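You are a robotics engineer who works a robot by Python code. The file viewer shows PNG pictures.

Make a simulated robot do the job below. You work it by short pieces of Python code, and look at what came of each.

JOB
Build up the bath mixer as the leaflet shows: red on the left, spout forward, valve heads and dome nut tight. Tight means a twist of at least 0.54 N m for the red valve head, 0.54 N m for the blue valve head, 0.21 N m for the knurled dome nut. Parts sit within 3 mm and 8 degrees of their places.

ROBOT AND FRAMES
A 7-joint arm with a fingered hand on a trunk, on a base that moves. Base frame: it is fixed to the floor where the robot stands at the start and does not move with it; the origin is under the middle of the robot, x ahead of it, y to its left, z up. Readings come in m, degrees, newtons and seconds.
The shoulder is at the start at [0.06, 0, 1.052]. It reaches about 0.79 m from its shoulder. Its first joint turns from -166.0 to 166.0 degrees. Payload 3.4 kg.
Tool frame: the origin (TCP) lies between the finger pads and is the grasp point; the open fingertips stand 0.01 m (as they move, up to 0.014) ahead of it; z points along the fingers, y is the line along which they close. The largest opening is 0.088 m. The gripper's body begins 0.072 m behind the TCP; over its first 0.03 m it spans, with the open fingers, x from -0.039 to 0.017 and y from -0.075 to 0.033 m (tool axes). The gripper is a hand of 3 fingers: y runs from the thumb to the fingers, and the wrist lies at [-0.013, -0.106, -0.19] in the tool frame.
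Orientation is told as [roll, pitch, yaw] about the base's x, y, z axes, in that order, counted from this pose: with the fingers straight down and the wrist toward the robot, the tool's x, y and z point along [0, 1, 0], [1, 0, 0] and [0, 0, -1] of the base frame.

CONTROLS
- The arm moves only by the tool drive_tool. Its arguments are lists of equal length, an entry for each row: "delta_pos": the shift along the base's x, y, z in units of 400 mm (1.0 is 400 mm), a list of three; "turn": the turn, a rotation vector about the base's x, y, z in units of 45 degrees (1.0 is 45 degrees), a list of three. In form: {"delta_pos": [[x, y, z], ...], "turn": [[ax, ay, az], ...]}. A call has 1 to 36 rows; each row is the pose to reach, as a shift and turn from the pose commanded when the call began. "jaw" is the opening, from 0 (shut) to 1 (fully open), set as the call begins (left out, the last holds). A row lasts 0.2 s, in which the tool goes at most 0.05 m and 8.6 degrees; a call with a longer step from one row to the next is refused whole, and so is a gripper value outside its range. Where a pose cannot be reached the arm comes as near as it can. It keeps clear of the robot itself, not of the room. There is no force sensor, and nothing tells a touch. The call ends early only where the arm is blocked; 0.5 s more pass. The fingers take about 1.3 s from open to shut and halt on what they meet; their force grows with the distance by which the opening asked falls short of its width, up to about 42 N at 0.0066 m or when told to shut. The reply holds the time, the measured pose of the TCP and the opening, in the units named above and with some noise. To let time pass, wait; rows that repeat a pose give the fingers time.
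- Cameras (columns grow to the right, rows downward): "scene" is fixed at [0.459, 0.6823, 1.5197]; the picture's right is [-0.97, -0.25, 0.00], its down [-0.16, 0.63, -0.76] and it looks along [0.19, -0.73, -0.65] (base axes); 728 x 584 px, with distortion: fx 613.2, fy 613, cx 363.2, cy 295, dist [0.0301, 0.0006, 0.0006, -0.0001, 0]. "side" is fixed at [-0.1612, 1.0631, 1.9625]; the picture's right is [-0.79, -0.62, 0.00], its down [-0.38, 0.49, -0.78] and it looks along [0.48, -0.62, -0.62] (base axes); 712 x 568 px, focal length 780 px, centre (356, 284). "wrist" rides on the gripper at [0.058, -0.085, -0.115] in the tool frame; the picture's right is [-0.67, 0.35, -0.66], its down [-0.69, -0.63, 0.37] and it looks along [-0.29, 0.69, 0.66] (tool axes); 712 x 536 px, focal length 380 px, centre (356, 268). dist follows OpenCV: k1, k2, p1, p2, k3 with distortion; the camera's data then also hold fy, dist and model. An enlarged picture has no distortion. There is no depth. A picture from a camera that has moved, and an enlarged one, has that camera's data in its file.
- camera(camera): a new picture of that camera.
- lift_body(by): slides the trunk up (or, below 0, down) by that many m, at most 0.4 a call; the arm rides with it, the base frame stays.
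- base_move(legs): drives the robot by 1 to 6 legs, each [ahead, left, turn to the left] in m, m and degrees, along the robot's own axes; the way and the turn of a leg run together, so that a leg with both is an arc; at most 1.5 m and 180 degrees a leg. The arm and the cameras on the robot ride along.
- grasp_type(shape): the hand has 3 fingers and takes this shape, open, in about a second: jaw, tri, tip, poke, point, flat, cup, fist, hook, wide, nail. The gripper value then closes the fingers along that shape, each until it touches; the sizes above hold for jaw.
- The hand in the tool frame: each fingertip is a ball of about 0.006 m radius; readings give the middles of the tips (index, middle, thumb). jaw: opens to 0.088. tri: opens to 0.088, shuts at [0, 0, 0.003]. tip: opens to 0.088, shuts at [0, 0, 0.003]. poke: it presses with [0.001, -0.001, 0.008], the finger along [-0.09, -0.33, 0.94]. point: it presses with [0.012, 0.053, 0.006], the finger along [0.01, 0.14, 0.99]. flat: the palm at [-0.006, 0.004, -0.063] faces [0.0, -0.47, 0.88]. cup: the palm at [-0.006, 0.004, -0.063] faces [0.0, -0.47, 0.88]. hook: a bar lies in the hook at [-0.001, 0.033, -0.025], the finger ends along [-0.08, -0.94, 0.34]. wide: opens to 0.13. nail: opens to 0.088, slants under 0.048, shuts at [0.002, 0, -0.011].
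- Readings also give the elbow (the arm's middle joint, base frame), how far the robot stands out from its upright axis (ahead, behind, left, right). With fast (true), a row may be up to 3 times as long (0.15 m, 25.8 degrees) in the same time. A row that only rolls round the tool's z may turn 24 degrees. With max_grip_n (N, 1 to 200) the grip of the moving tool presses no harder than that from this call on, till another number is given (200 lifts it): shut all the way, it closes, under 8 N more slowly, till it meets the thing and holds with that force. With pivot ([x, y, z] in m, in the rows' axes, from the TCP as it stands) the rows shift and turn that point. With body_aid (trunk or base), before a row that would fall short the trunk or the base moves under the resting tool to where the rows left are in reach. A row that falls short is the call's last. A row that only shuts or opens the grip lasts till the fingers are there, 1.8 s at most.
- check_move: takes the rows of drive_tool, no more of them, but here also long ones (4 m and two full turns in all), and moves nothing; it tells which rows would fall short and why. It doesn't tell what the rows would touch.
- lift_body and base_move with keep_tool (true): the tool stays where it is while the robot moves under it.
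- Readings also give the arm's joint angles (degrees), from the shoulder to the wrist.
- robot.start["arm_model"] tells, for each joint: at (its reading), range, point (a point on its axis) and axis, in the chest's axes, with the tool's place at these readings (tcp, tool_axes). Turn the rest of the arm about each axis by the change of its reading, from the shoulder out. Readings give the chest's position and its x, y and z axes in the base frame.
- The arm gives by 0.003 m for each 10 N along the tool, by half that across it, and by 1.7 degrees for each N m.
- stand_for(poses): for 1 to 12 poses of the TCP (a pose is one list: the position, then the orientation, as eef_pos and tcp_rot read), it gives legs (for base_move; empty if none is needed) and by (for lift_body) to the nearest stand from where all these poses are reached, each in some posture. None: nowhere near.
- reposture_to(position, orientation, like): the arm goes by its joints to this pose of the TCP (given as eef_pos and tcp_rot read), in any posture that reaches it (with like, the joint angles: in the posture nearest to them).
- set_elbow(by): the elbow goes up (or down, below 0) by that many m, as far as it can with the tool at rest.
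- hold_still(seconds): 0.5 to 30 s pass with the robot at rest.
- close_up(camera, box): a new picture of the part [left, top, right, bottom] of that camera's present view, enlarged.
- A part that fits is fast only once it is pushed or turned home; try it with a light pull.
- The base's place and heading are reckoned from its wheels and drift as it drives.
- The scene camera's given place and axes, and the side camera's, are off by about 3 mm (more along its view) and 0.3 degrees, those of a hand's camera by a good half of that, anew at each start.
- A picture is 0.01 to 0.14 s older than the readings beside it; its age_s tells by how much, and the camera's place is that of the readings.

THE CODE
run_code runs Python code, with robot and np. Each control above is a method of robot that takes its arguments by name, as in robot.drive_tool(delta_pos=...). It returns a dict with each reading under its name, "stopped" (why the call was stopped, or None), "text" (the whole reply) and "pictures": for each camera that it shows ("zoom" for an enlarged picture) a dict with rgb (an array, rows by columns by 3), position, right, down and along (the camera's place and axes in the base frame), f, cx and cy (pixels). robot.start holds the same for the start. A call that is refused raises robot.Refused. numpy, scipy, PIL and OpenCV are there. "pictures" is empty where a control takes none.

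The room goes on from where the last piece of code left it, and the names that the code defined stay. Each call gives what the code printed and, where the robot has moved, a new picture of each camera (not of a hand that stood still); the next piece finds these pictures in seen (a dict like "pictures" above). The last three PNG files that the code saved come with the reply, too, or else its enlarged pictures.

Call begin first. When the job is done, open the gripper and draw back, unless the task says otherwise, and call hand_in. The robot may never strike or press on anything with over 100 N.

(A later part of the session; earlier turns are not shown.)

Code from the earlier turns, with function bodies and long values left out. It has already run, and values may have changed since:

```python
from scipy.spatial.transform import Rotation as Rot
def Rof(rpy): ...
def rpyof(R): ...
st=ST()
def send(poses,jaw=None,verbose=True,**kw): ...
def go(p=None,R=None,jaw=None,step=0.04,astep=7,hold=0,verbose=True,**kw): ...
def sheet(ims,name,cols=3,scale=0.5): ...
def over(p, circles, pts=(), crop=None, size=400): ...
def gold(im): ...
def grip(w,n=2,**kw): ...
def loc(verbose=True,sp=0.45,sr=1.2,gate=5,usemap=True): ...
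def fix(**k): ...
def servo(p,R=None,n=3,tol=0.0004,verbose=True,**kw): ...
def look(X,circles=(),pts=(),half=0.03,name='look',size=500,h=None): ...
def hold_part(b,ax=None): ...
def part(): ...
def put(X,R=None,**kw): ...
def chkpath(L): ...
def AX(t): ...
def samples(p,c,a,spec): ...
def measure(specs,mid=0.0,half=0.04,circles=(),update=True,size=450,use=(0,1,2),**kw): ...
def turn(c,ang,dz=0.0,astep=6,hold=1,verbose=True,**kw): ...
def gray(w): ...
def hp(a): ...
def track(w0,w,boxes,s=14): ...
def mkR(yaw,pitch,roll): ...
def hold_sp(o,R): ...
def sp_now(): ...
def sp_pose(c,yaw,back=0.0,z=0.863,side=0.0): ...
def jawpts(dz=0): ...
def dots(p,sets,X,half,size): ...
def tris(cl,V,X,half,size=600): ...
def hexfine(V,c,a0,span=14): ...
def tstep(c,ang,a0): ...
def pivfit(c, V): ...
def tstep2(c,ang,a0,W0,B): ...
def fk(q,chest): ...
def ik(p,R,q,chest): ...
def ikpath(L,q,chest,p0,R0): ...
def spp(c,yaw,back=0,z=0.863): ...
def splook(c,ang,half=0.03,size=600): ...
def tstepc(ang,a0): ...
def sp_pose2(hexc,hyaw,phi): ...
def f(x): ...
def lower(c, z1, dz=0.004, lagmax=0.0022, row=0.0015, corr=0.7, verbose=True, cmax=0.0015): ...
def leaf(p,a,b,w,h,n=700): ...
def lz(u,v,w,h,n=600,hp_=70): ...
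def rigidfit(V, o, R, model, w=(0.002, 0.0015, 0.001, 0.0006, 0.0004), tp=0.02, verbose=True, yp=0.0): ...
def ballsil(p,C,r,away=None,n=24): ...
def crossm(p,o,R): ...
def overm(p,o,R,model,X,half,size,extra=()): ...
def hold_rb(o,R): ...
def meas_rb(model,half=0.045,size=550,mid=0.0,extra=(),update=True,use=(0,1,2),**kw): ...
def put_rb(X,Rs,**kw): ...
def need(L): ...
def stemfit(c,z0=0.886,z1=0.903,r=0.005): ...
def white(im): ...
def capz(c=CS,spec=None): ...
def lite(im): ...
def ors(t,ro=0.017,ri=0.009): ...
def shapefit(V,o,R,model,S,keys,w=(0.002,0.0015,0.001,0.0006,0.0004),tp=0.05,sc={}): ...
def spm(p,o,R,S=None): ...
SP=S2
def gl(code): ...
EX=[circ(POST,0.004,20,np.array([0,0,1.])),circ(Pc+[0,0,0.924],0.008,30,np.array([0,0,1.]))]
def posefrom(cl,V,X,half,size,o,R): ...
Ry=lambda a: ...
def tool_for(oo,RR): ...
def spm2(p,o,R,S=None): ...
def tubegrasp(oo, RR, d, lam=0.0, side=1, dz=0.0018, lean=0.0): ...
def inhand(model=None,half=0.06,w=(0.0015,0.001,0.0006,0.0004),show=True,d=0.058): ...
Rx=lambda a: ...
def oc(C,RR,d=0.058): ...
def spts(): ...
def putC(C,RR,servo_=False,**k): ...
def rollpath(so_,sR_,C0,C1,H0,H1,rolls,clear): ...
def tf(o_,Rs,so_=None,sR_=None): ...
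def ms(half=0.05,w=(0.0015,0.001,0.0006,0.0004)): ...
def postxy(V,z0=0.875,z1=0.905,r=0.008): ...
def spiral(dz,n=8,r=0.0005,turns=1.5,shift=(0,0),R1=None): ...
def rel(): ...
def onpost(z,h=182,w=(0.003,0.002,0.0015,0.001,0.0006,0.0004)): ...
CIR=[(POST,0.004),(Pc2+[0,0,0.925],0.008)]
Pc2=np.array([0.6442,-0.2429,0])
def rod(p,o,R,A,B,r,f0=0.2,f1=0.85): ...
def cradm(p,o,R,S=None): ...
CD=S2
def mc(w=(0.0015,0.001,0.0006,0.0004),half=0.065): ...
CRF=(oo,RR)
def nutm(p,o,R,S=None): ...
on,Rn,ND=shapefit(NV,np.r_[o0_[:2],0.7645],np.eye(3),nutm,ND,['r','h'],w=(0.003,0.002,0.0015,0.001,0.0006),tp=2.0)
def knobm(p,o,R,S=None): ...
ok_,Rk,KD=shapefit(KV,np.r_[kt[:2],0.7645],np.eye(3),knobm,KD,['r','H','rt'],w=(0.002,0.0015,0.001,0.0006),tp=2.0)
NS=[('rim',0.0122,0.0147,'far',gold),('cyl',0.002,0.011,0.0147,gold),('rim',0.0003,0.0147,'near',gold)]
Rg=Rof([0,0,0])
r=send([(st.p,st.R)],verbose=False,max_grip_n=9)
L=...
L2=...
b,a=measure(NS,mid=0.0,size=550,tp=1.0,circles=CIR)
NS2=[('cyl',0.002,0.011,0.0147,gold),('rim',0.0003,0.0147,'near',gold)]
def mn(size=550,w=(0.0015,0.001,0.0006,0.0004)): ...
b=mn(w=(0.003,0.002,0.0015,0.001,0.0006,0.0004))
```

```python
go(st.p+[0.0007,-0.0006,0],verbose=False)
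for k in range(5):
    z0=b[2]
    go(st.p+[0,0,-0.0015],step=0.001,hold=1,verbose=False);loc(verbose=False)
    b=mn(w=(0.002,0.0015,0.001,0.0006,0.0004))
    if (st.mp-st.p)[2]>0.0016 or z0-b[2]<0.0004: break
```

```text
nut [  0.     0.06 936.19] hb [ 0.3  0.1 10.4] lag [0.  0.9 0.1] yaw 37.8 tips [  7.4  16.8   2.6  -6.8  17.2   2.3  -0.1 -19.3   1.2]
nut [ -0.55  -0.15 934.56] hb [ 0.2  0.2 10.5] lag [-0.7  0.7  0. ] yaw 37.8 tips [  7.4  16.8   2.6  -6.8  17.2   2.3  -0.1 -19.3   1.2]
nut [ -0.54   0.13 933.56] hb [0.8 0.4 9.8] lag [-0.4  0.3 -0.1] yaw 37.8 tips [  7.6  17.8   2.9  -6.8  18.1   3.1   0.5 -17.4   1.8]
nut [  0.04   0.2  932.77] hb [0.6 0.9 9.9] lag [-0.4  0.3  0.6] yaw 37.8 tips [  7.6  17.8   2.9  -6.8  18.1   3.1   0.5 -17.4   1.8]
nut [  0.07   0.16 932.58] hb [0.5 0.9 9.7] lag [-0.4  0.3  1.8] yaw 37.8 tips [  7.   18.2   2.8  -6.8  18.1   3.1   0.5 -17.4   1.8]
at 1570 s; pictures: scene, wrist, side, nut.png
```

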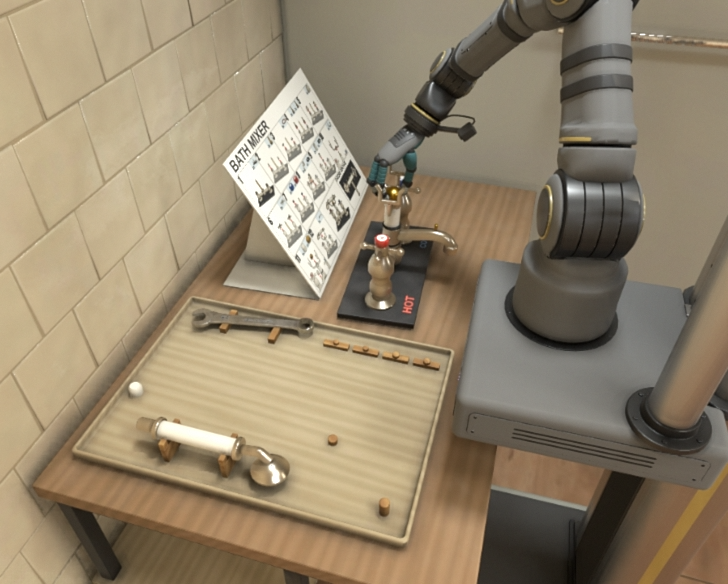

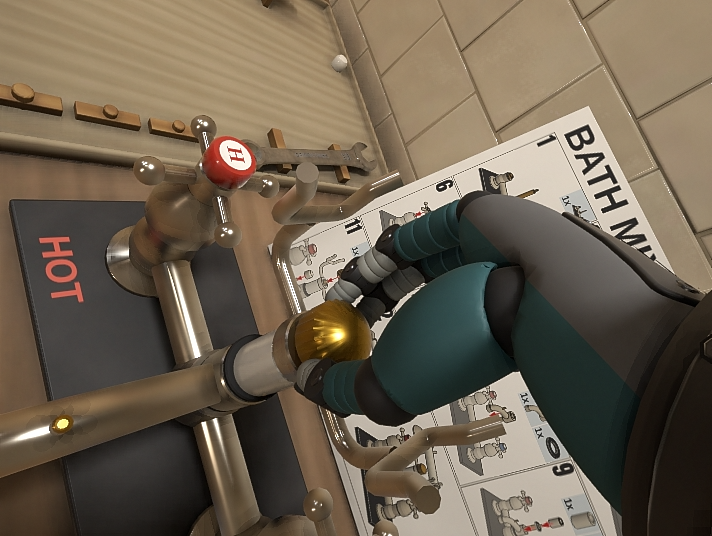

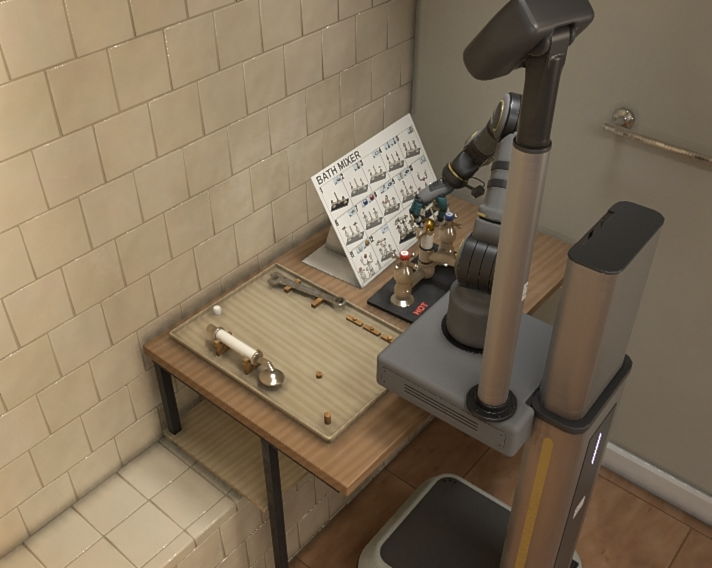

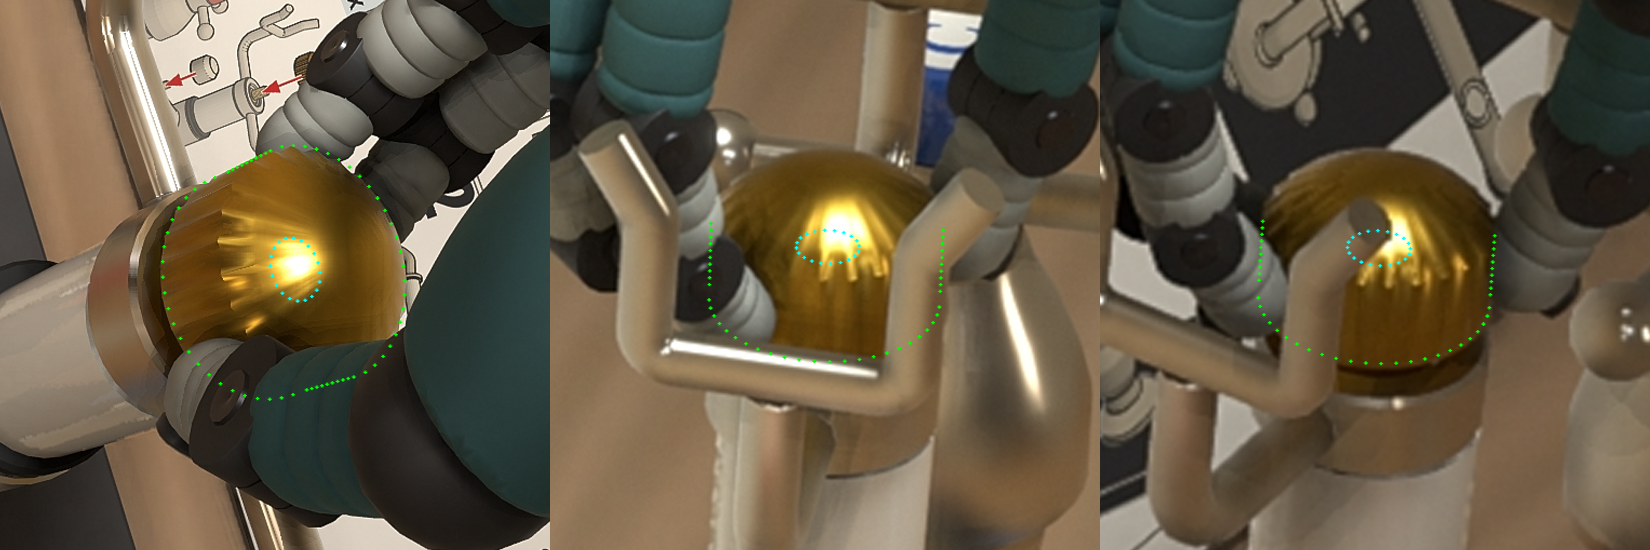

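```python
go(st.p+[0,0,0.0007],verbose=False)
r=turn(Pc2,-75,-0.0003,astep=6);loc()
b=mn()
go(st.p+[0,0,0.003],step=0.001,hold=1,verbose=False);loc(verbose=False);b=mn(w=(0.002,0.0015,0.001,0.0006,0.0004))
go(st.p-[0,0,0.002],step=0.001,hold=1,verbose=False);loc(verbose=False)
```

```text
turn cmd [ 643.2 -243.2  940.9] [ -0.4   0.1 -37.2] got [ 645.4 -242.5  940.5] [-0.2, -0.4, -37.4] 0.0229 [68.2, 7.5, 24.0, 136.8, 115.5, 1.9, -123.3]
loc n 206 corr [-1.   0.3  0.4] p [ 643.8 -242.1  941.8] rpy [ -0.26  -0.33 -37.42] err [0.6 1.1 0.9]
nut [ -0.34   0.44 932.98] hb [-0.2  0.2  8.9] lag [0.6 1.1 0.9] yaw -37.4 tips [  7.1  17.2   2.7  -8.3  18.4   3.5  -0.4 -17.7   2.8]
nut [ -0.39   0.52 933.01] hb [0.1 0.  9.8] lag [ 0.6  0.9 -1.1] yaw -37.3 tips [  7.1  17.2   2.7  -8.3  18.4   3.5  -0.4 -17.7   2.8]
at 1575 s; pictures: scene, wrist, side, nut.png
```

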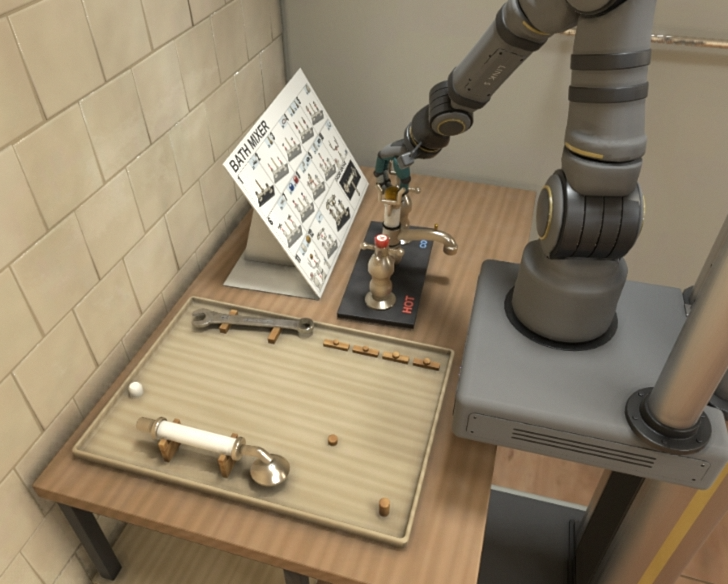

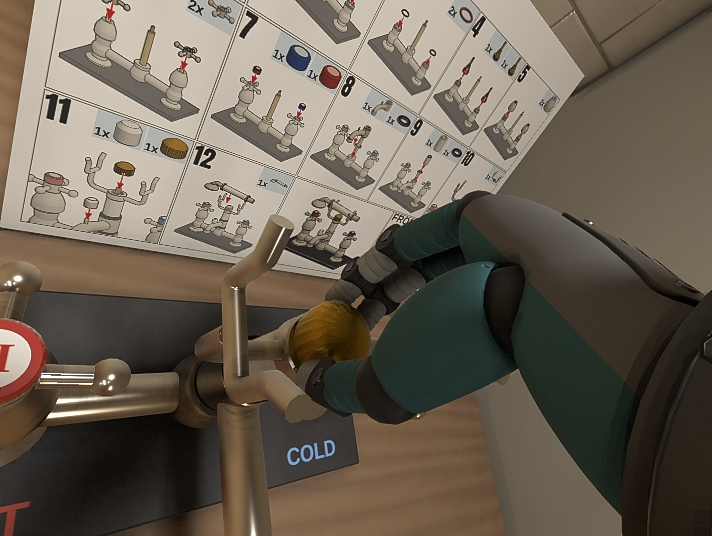

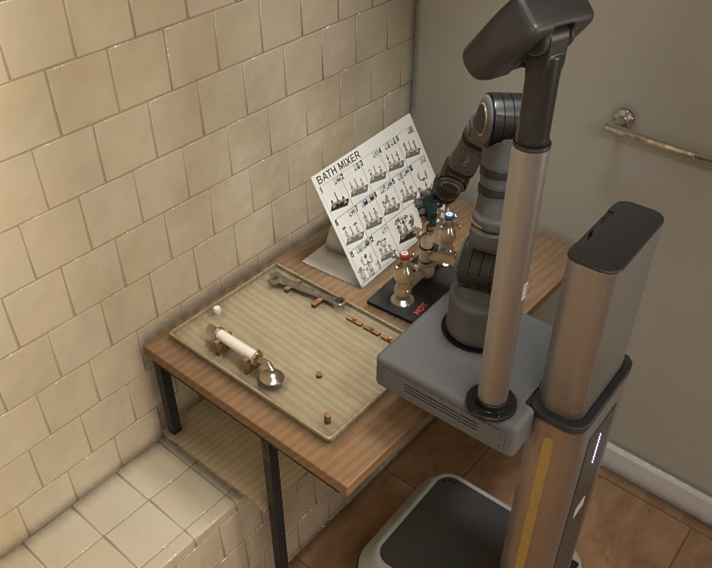

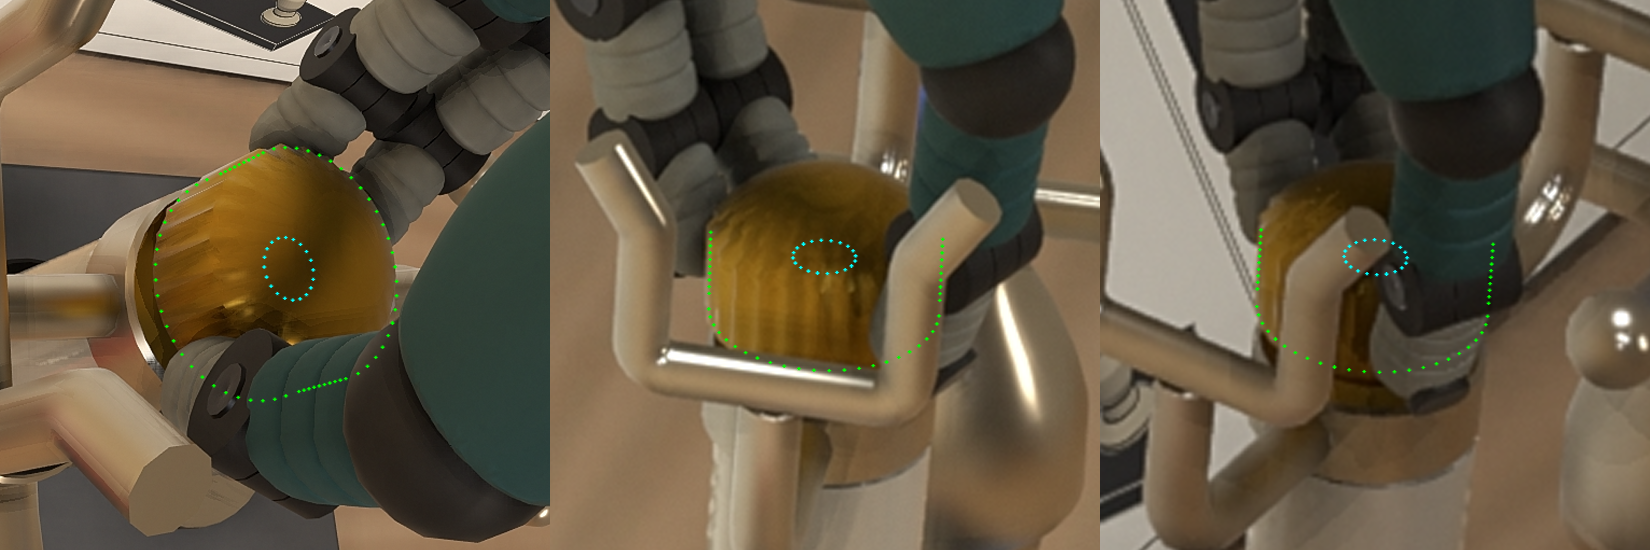

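```python
NZ=0.9327;NANG=75
def nback(y0,z):
    grip(0.036,n=2);fix(verbose=False)
    cur=rpyof(st.R)[2];turn(Pc2,(y0-cur)*0.5,astep=8,verbose=False,hold=0)
    R_=Rof([0,0,y0]);servo(np.r_[Pc2[:2],z+0.0097]-R_@[0.0002,0.0005,0],R_,n=2,astep=8,verbose=False,tol=0.0006)
def nstroke(ang=85,force=8,chunk=None):
    global NANG
    r=grip(0.019,n=2,max_grip_n=force);t0=np.array(r['fingertips'])
    go(st.p-[0,0,0.0004],verbose=False)
    r=turn(Pc2,-ang,-0.0003,astep=6,verbose=False);NANG+=ang
    print(' stroke',NANG,'open',r['opening'],'tipx',np.round(t0[:,0]*1e3,1),np.round(np.array(r['fingertips'])[:,0]*1e3,1),'yaw',r['tcp_rot'][2],round(rpyof(st.R)[2],1),'q',r['joint angles'][3:])
def nz():
    hold_part(Pc2+[0,0,NZ]);return mn()[2]
for k in range(2):
    nback(55,NZ);NZ=nz()
    if k==0: sheet([over(p,(),crop=(Pc2+[0,0,0.955],0.07),size=550) for p in look(Pc2+[0,0,0.955],half=0.07,name=None)],'clear',3,1)
    nstroke(80)
nback(55,NZ);NZ=nz()
```

```text
nut [ -0.21   0.15 932.7 ] hb [-0.4  0.7  9.8] lag [0. 0. 0.] yaw 55.0 tips [  8.4  24.    4.4  -8.4  23.9   2.2   0.  -25.    2.6]
 stroke 155 open 0.0221 tipx [ 6.8 -8.4 -0.5] [ 8.1 -8.4 -0.5] yaw -24.9 -24.8 q [134.3, 73.9, 10.9, -96.0]
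nut [ -0.25   0.2  932.39] hb [ 0.7 -0.   9.1] lag [0. 0. 0.] yaw 54.8 tips [  7.   23.8   3.1  -7.8  23.4   2.6  -0.4 -25.4   2.7]
 stroke 235 open 0.024 tipx [ 6.9 -9.  -0.1] [ 7.  -8.2 -0.2] yaw -25.3 -25.2 q [134.4, 74.7, 9.9, -96.3]
nut [ -0.2    0.1  932.25] hb [ 0.2  1.1 10.2] lag [0. 0. 0.] yaw 55.1 tips [  7.   23.6   3.4  -8.5  24.3   3.7  -0.1 -24.2   3.1]
at 1601 s; pictures: scene, wrist, side, clear.png, nut.png
```

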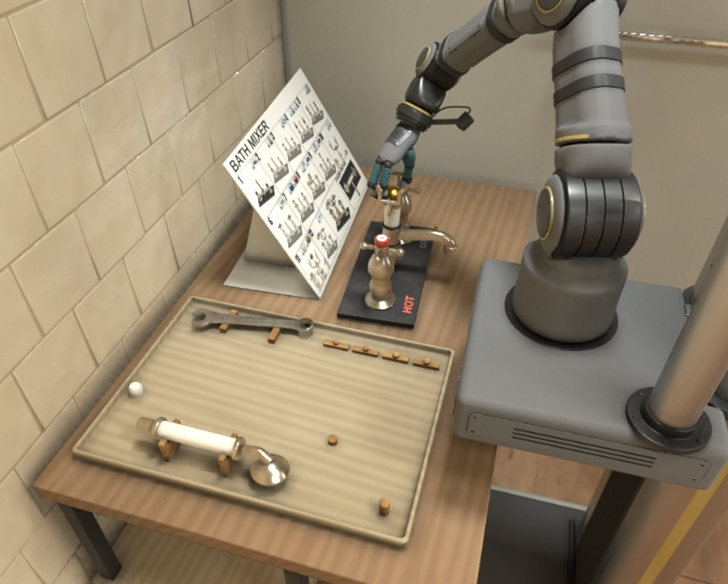

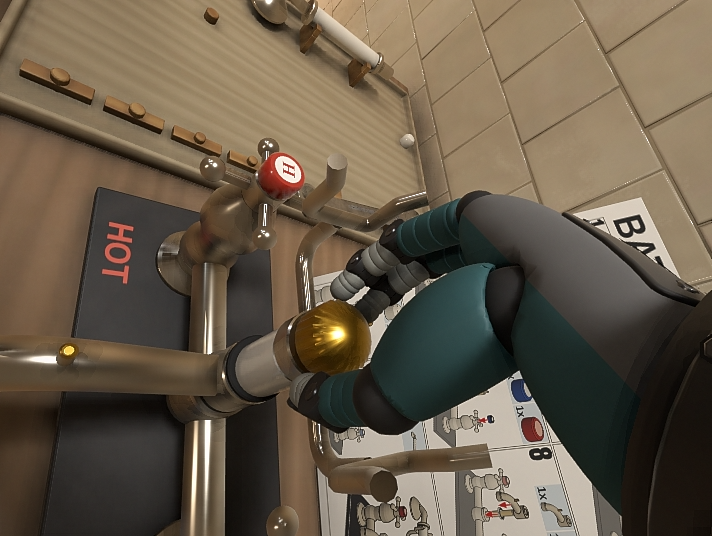

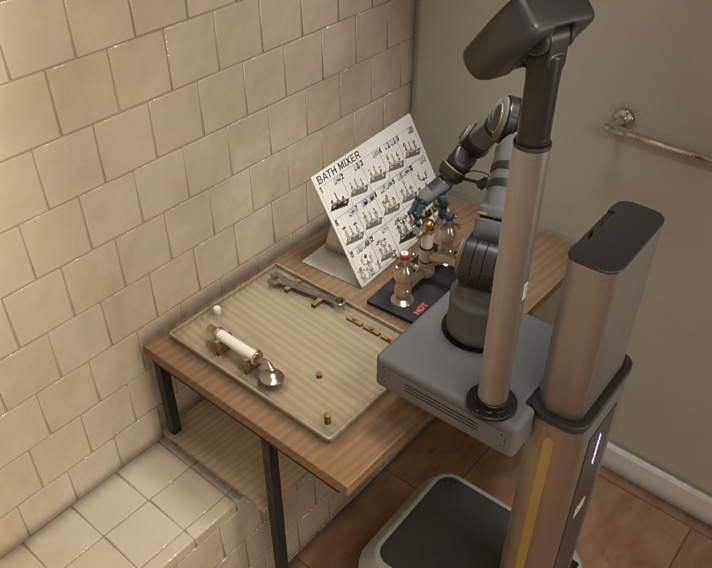

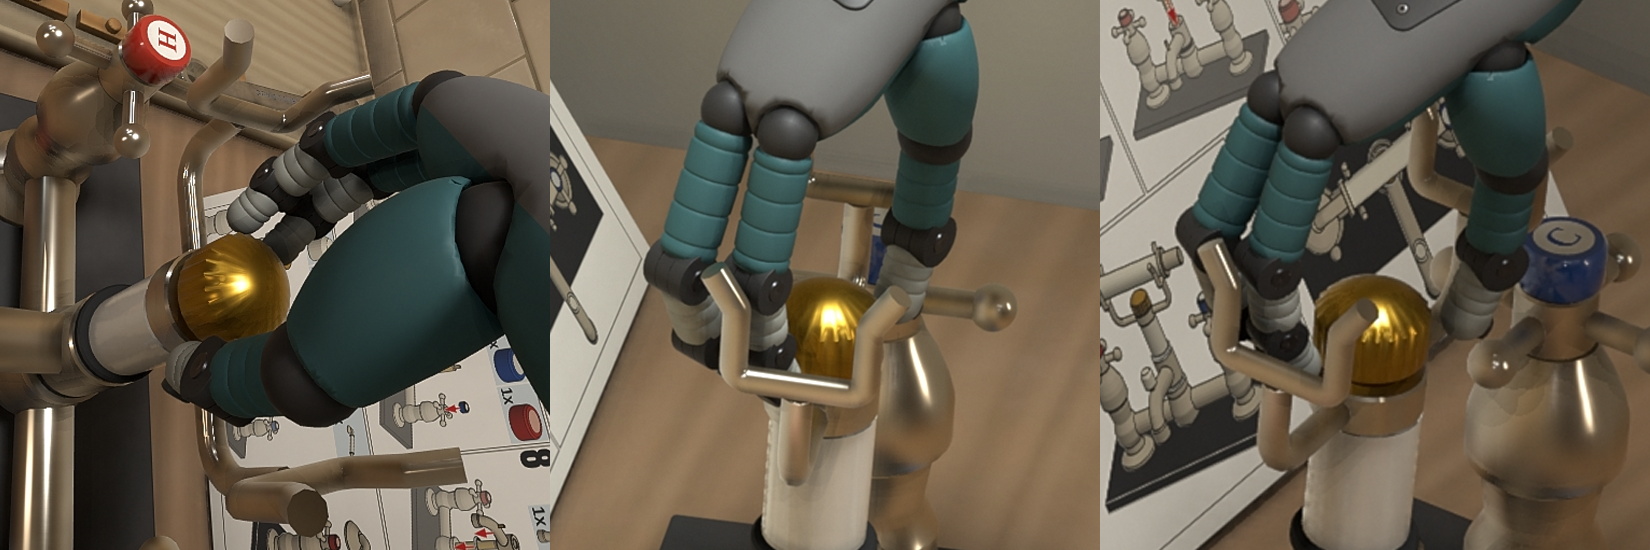

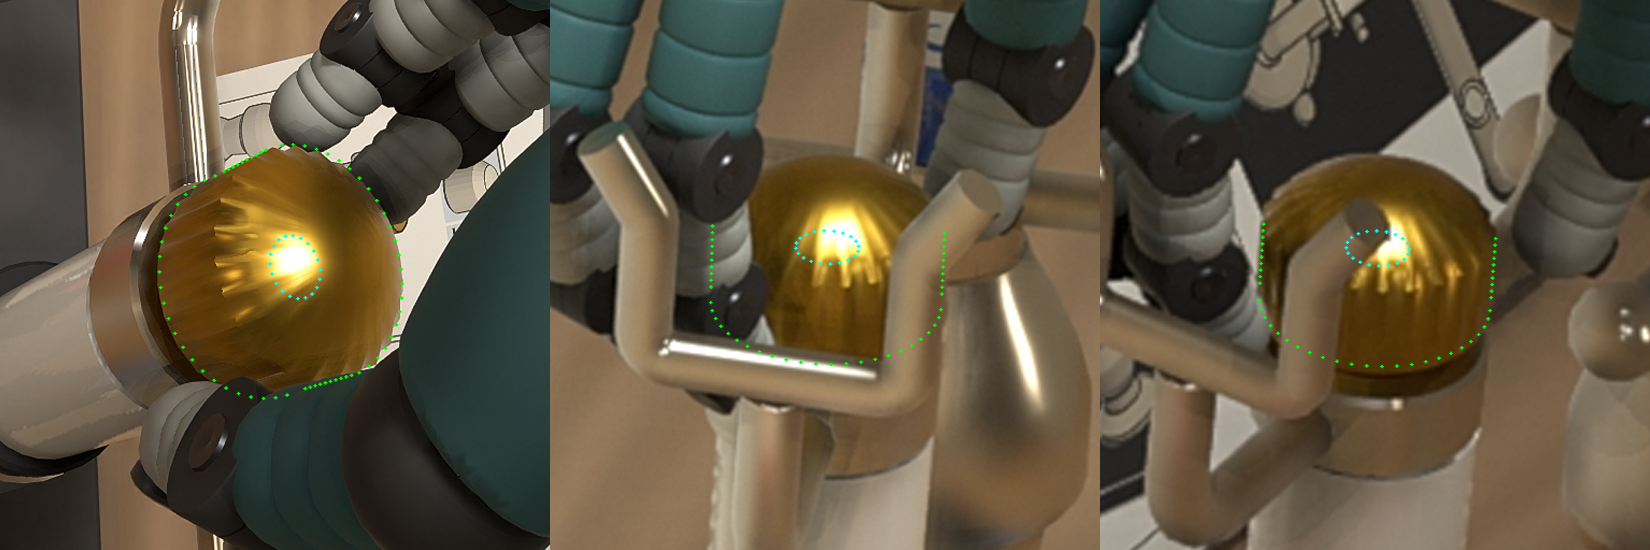

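```python
print(NZ,NANG,st.p,rpyof(st.R))
from PIL import Image
r=robot.camera(camera='wrist'); Image.fromarray(r['pictures']['wrist']['rgb']).save('w.png')
```

```text
0.9322537625793103 235 [ 0.6436 -0.2439  0.9425] [ 0.1588  0.0232 55.2443]
at 1601 s; pictures: w.png
```

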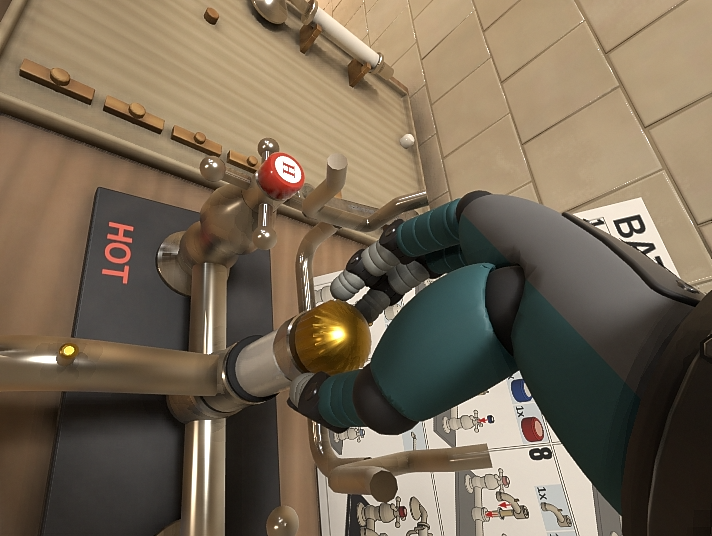

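```python
for i in range(4):
    nstroke(80); nback(55,NZ); NZ=nz()
print(NZ,NANG)
```

```text
stroke 315 open 0.024 tipx [ 7.6 -8.3 -0.7] [ 7.6 -7.5  0.5] yaw -25.0 -24.8 q [134.3, 73.2, 10.2, -95.3]
nut [ -0.28   0.22 931.92] hb [-0.2 -0.3 10.3] lag [0. 0. 0.] yaw 55.3 tips [  8.   24.1   3.   -6.6  23.7   3.3   0.2 -24.4   2.2]
 stroke 395 open 0.0256 tipx [ 7.  -6.8 -0.4] [ 7.8 -6.8  1.1] yaw -24.6 -24.6 q [134.0, 70.7, 11.0, -93.1]
nut [ -0.12   0.01 931.76] hb [ 0.  -0.3 10.2] lag [0. 0. 0.] yaw 55.0 tips [  8.2  22.3   3.2  -7.5  24.1   3.2  -0.2 -23.    1.3]
 stroke 475 open 0.0244 tipx [ 7.1 -6.6 -0.3] [ 5.8 -6.6  0. ] yaw -25.0 -24.9 q [134.2, 72.3, 10.7, -94.5]
nut [ -0.02  -0.08 931.3 ] hb [ 0.6  0.1 10.6] lag [0. 0. 0.] yaw 55.5 tips [  7.   22.6   2.4  -6.8  23.7   4.8   0.7 -23.4   2.4]
 stroke 555 open 0.0248 tipx [ 6.4 -7.4  0.6] [ 6.9 -7.3 -0.1] yaw -24.5 -24.5 q [134.0, 71.8, 10.9, -94.4]
nut [ -0.43   0.5  930.59] hb [ 1.   0.7 11.2] lag [0. 0. 0.] yaw 54.9 tips [  7.5  22.5   2.7  -6.6  24.3   3.4   0.2 -24.3   1.9]
0.9305939205939958 555
at 1641 s; pictures: scene, wrist, side, nut.png
```

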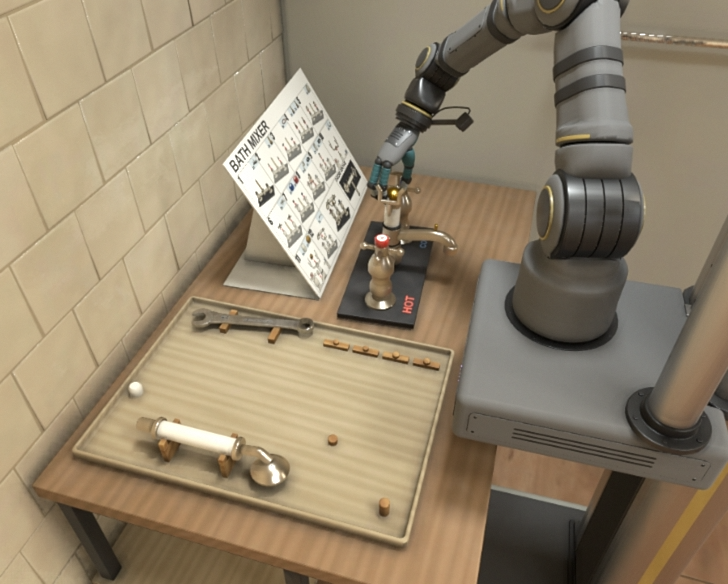

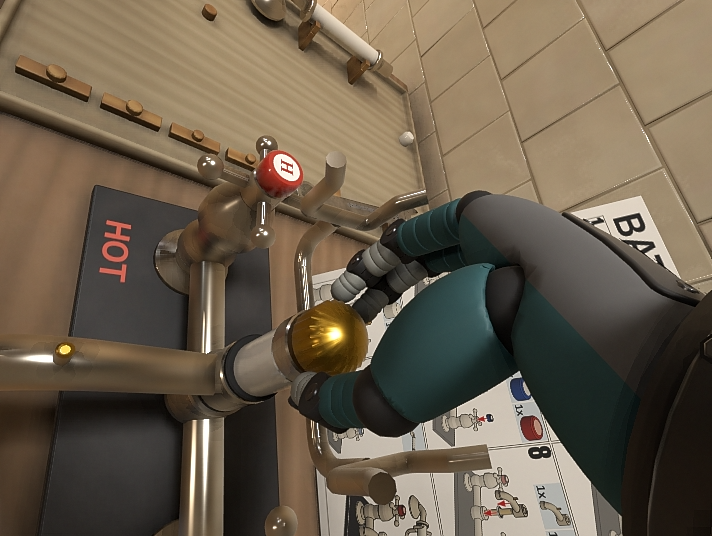

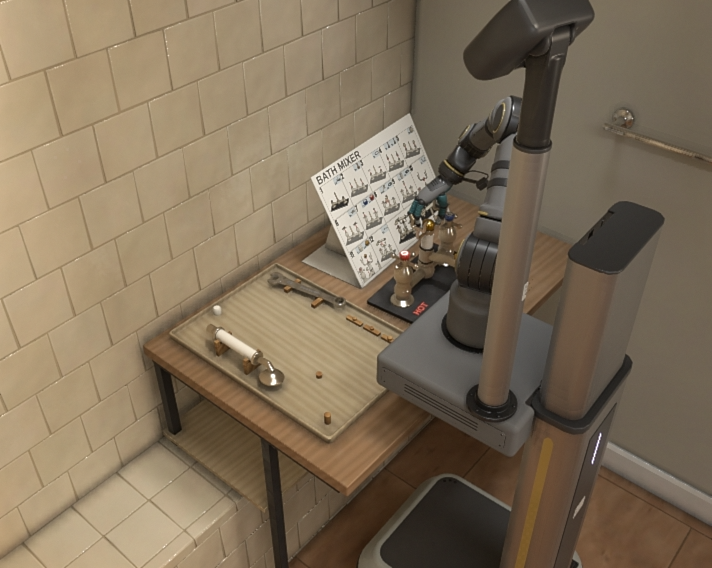

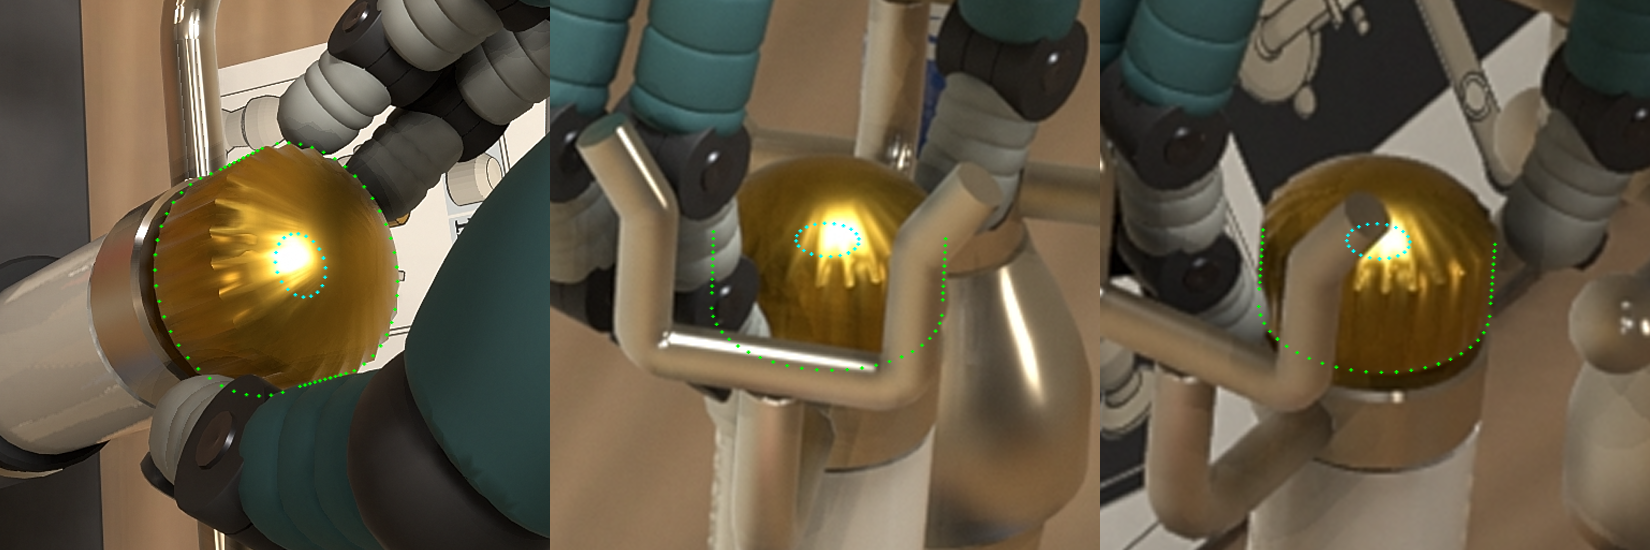

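```python
for i in range(3):
    nstroke(80); nback(55,NZ); NZ=nz()
print(NZ,NANG)
```

```text
stroke 635 open 0.0238 tipx [ 6.7 -6.8 -0.3] [ 8.2 -6.8  1.1] yaw -25.1 -25.0 q [134.3, 72.3, 9.5, -94.7]
nut [ -0.18   0.11 930.68] hb [0.8 0.6 9.7] lag [0. 0. 0.] yaw 54.9 tips [  7.6  24.3   3.5  -7.5  24.4   4.6   0.5 -24.6   2.8]
 stroke 715 open 0.0223 tipx [ 7.2 -7.5 -0.9] [ 8.6 -8.5  1. ] yaw -25.2 -25.1 q [134.4, 74.0, 9.8, -96.1]
nut [ -0.35   0.36 930.73] hb [ 0.6  0.7 10. ] lag [0. 0. 0.] yaw 54.7 tips [  7.5  23.6   4.2  -7.5  24.2   5.2  -0.2 -24.6   2.3]
 stroke 795 open 0.0228 tipx [ 7.9 -7.5 -0.1] [ 6.6 -7.9 -0.3] yaw -25.4 -25.1 q [134.7, 76.8, 9.1, -98.9]
nut [ -0.39   0.44 930.16] hb [-0.3  0.5  9.6] lag [0. 0. 0.] yaw 54.8 tips [  8.1  24.4   3.6  -7.5  23.    3.    0.4 -24.9   2.2]
0.9301580454743743 795
at 1671 s; pictures: scene, wrist, side, nut.png
```

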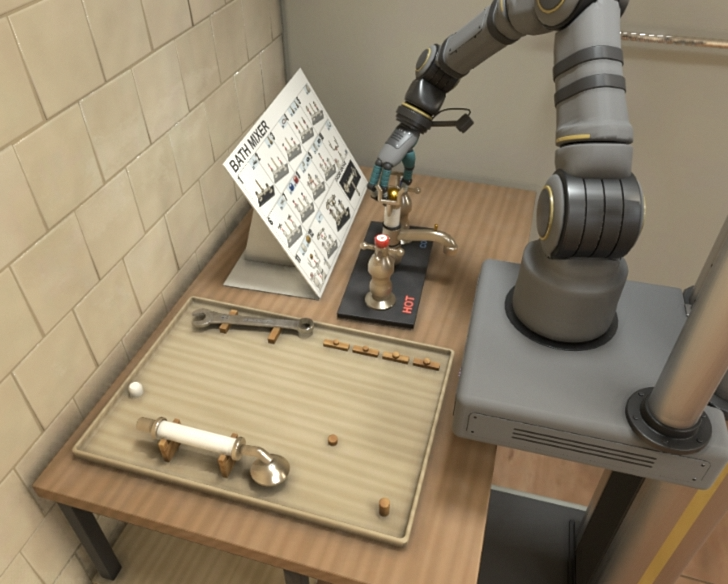

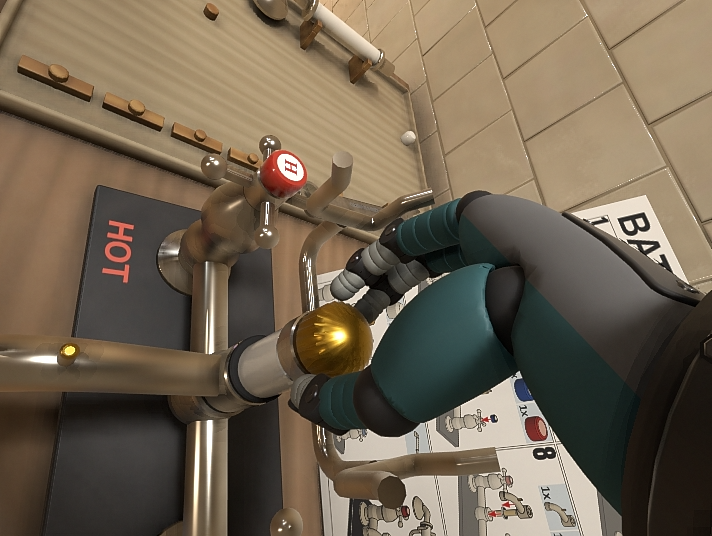

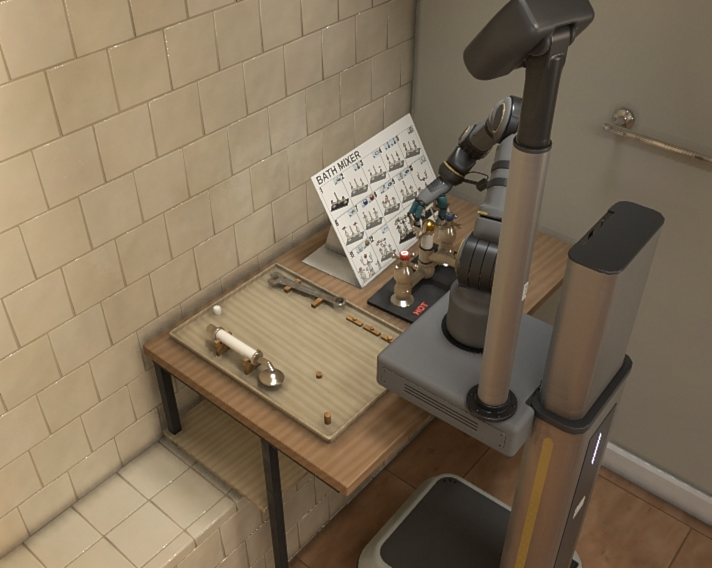

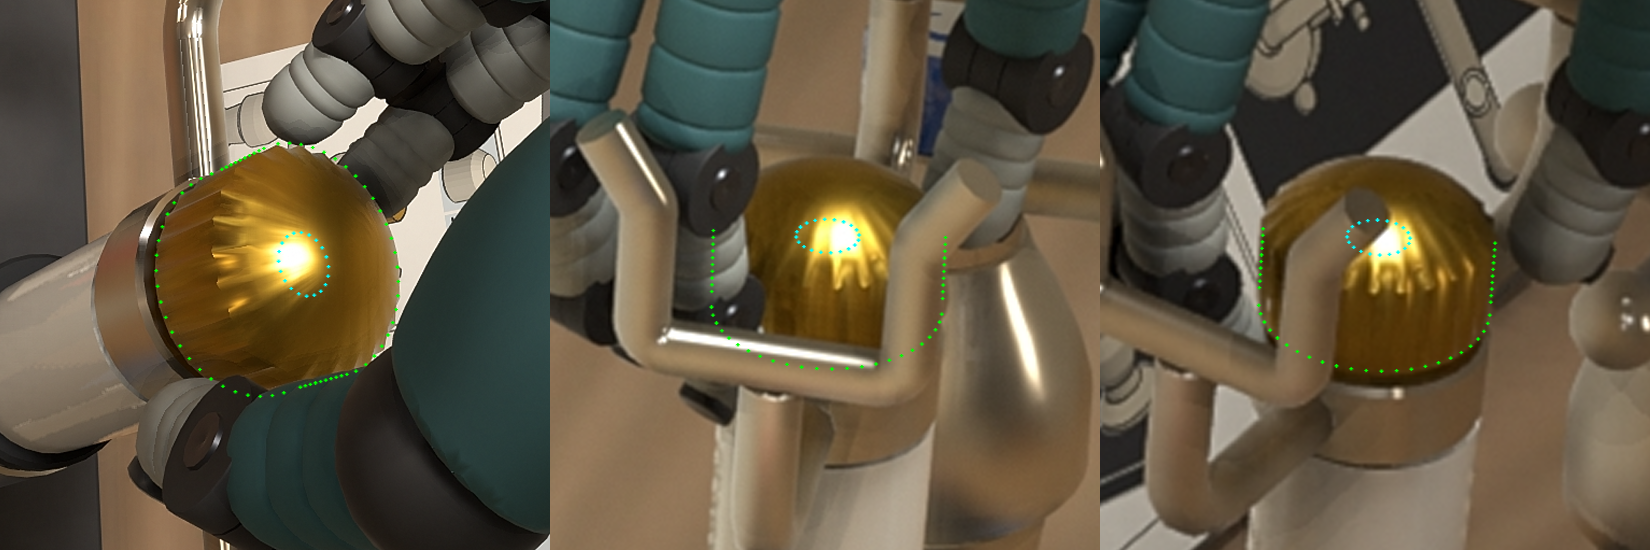

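```python
go(st.p+[0,0,0.085],step=0.02,verbose=False)
servo([0.60,-0.243,1.03],[0,0,0])
o,R=onpost(0.872)
print(np.round(o*1e3,1),rpyof(R) if 0 else Rot.from_matrix(R).as_euler('ZYX',degrees=True))
print(SP); print(CD)
```

```text
servo 2 [ 599.9 -242.6 1029.5] [0.12 0.21 0.17] open 0.0361 q [84.7, -2.3, 22.6, 126.9, 47.7, 47.3, -93.4]
t 1675.9 o [ 643.5 -242.9  872.5] ypr [179.1   2.4   0.1] | C [  0.3 -13.4 168.3] nose-down -11.1 side -78.9 roll -2.6 tips [ 24.4   3.6  23.    3.  -24.9   2.2]
  bottom [  0.8  -0.1 838.5] top [ -0.6  -0.  872.5]
[ 643.5 -242.9  872.5] [179.1407   2.3637   0.1076]
{'rh': 17.05, 'rb': 9.4, 'tz0': -23.0, 'sl': 0.243, 'rt': 10.5, 'pd': 80.0, 'pz': 19.3, 'nd': 112.0, 'rn': 12.7, 'H': 34.0, 'rf': 16.2}
{'ro': 15.0, 'ri': np.float64(9.674059285319032), 'H': 12.0, 'L': np.float64(48.33632651759699), 'zb': np.float64(24.127524524098174), 'yb': np.float64(17.03419972760925), 'zk': 42.0, 'yk': np.float64(16.139108166563336), 'zt': 55.0, 'yt': np.float64(23.738269806141155), 'rr': np.float64(3.3823352799789754), 'ra': np.float64(3.8693568737306783), 'za': np.float64(-5.801489296811622)}
at 1676 s; pictures: scene, wrist, side, sp.png
```

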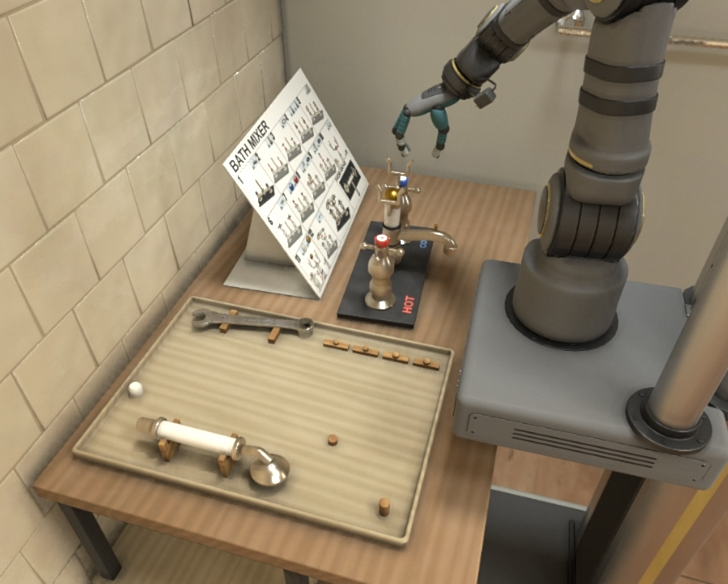

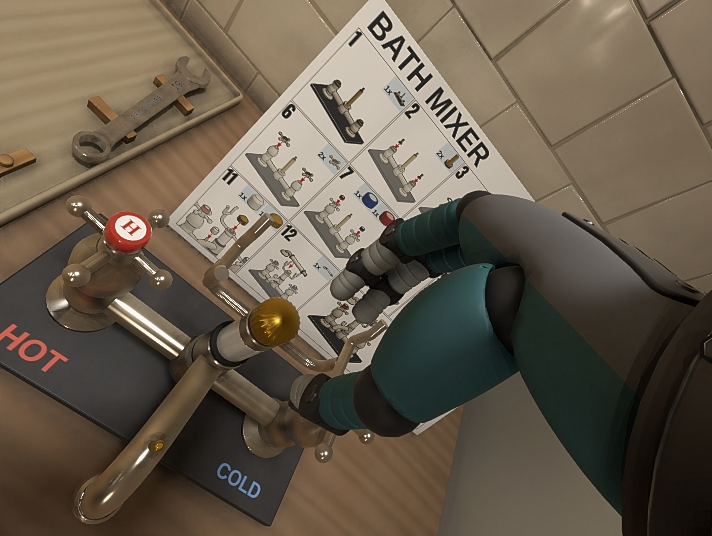

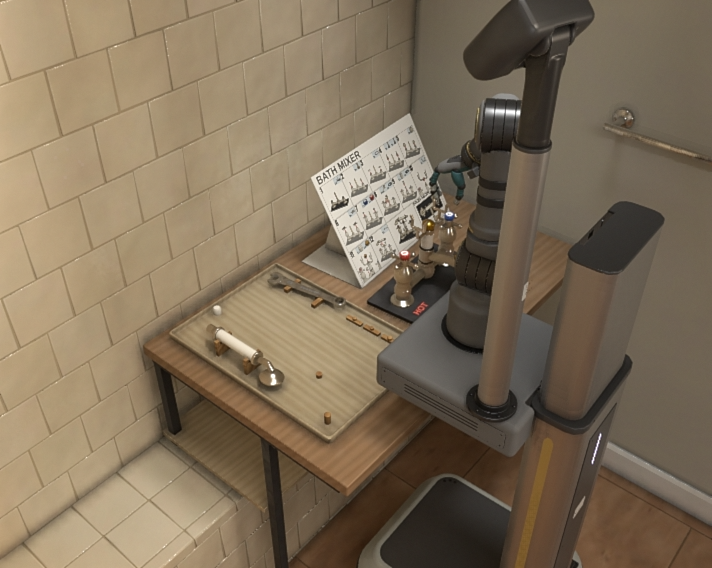

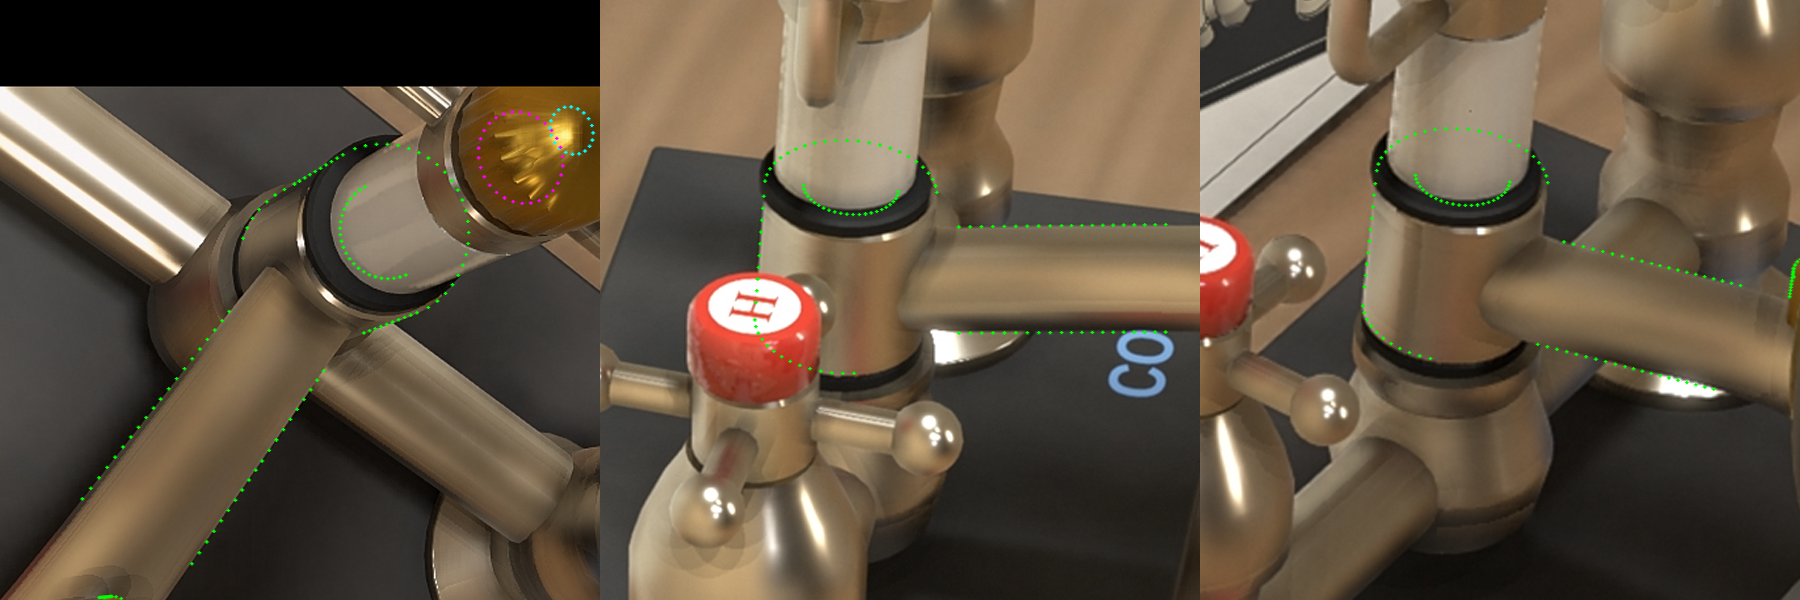

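```python
hold_rb(*CRF); oo,RR=mc(); print(np.round(oo*1e3,1),Rot.from_matrix(RR).as_euler('ZYX',degrees=True))
for y in (90,70,55):
    print(y); chkpath([([0.552,-0.243,1.02],[0,0,y]),([0.552,-0.243,0.868],[0,0,y])])
```

```text
rigid [ 643.64 -242.6   927.76] ypr [92.71 -0.23 -1.84] n 556 med 0.126
  bottom [ -0.2   0.4 915.8] so [ -0.3  44.1 101.5]
[ 643.6 -242.6  927.8] [92.7051 -0.2336 -1.8387]
90
70
55
at 1676 s; pictures: scene, wrist, side, look.png
```

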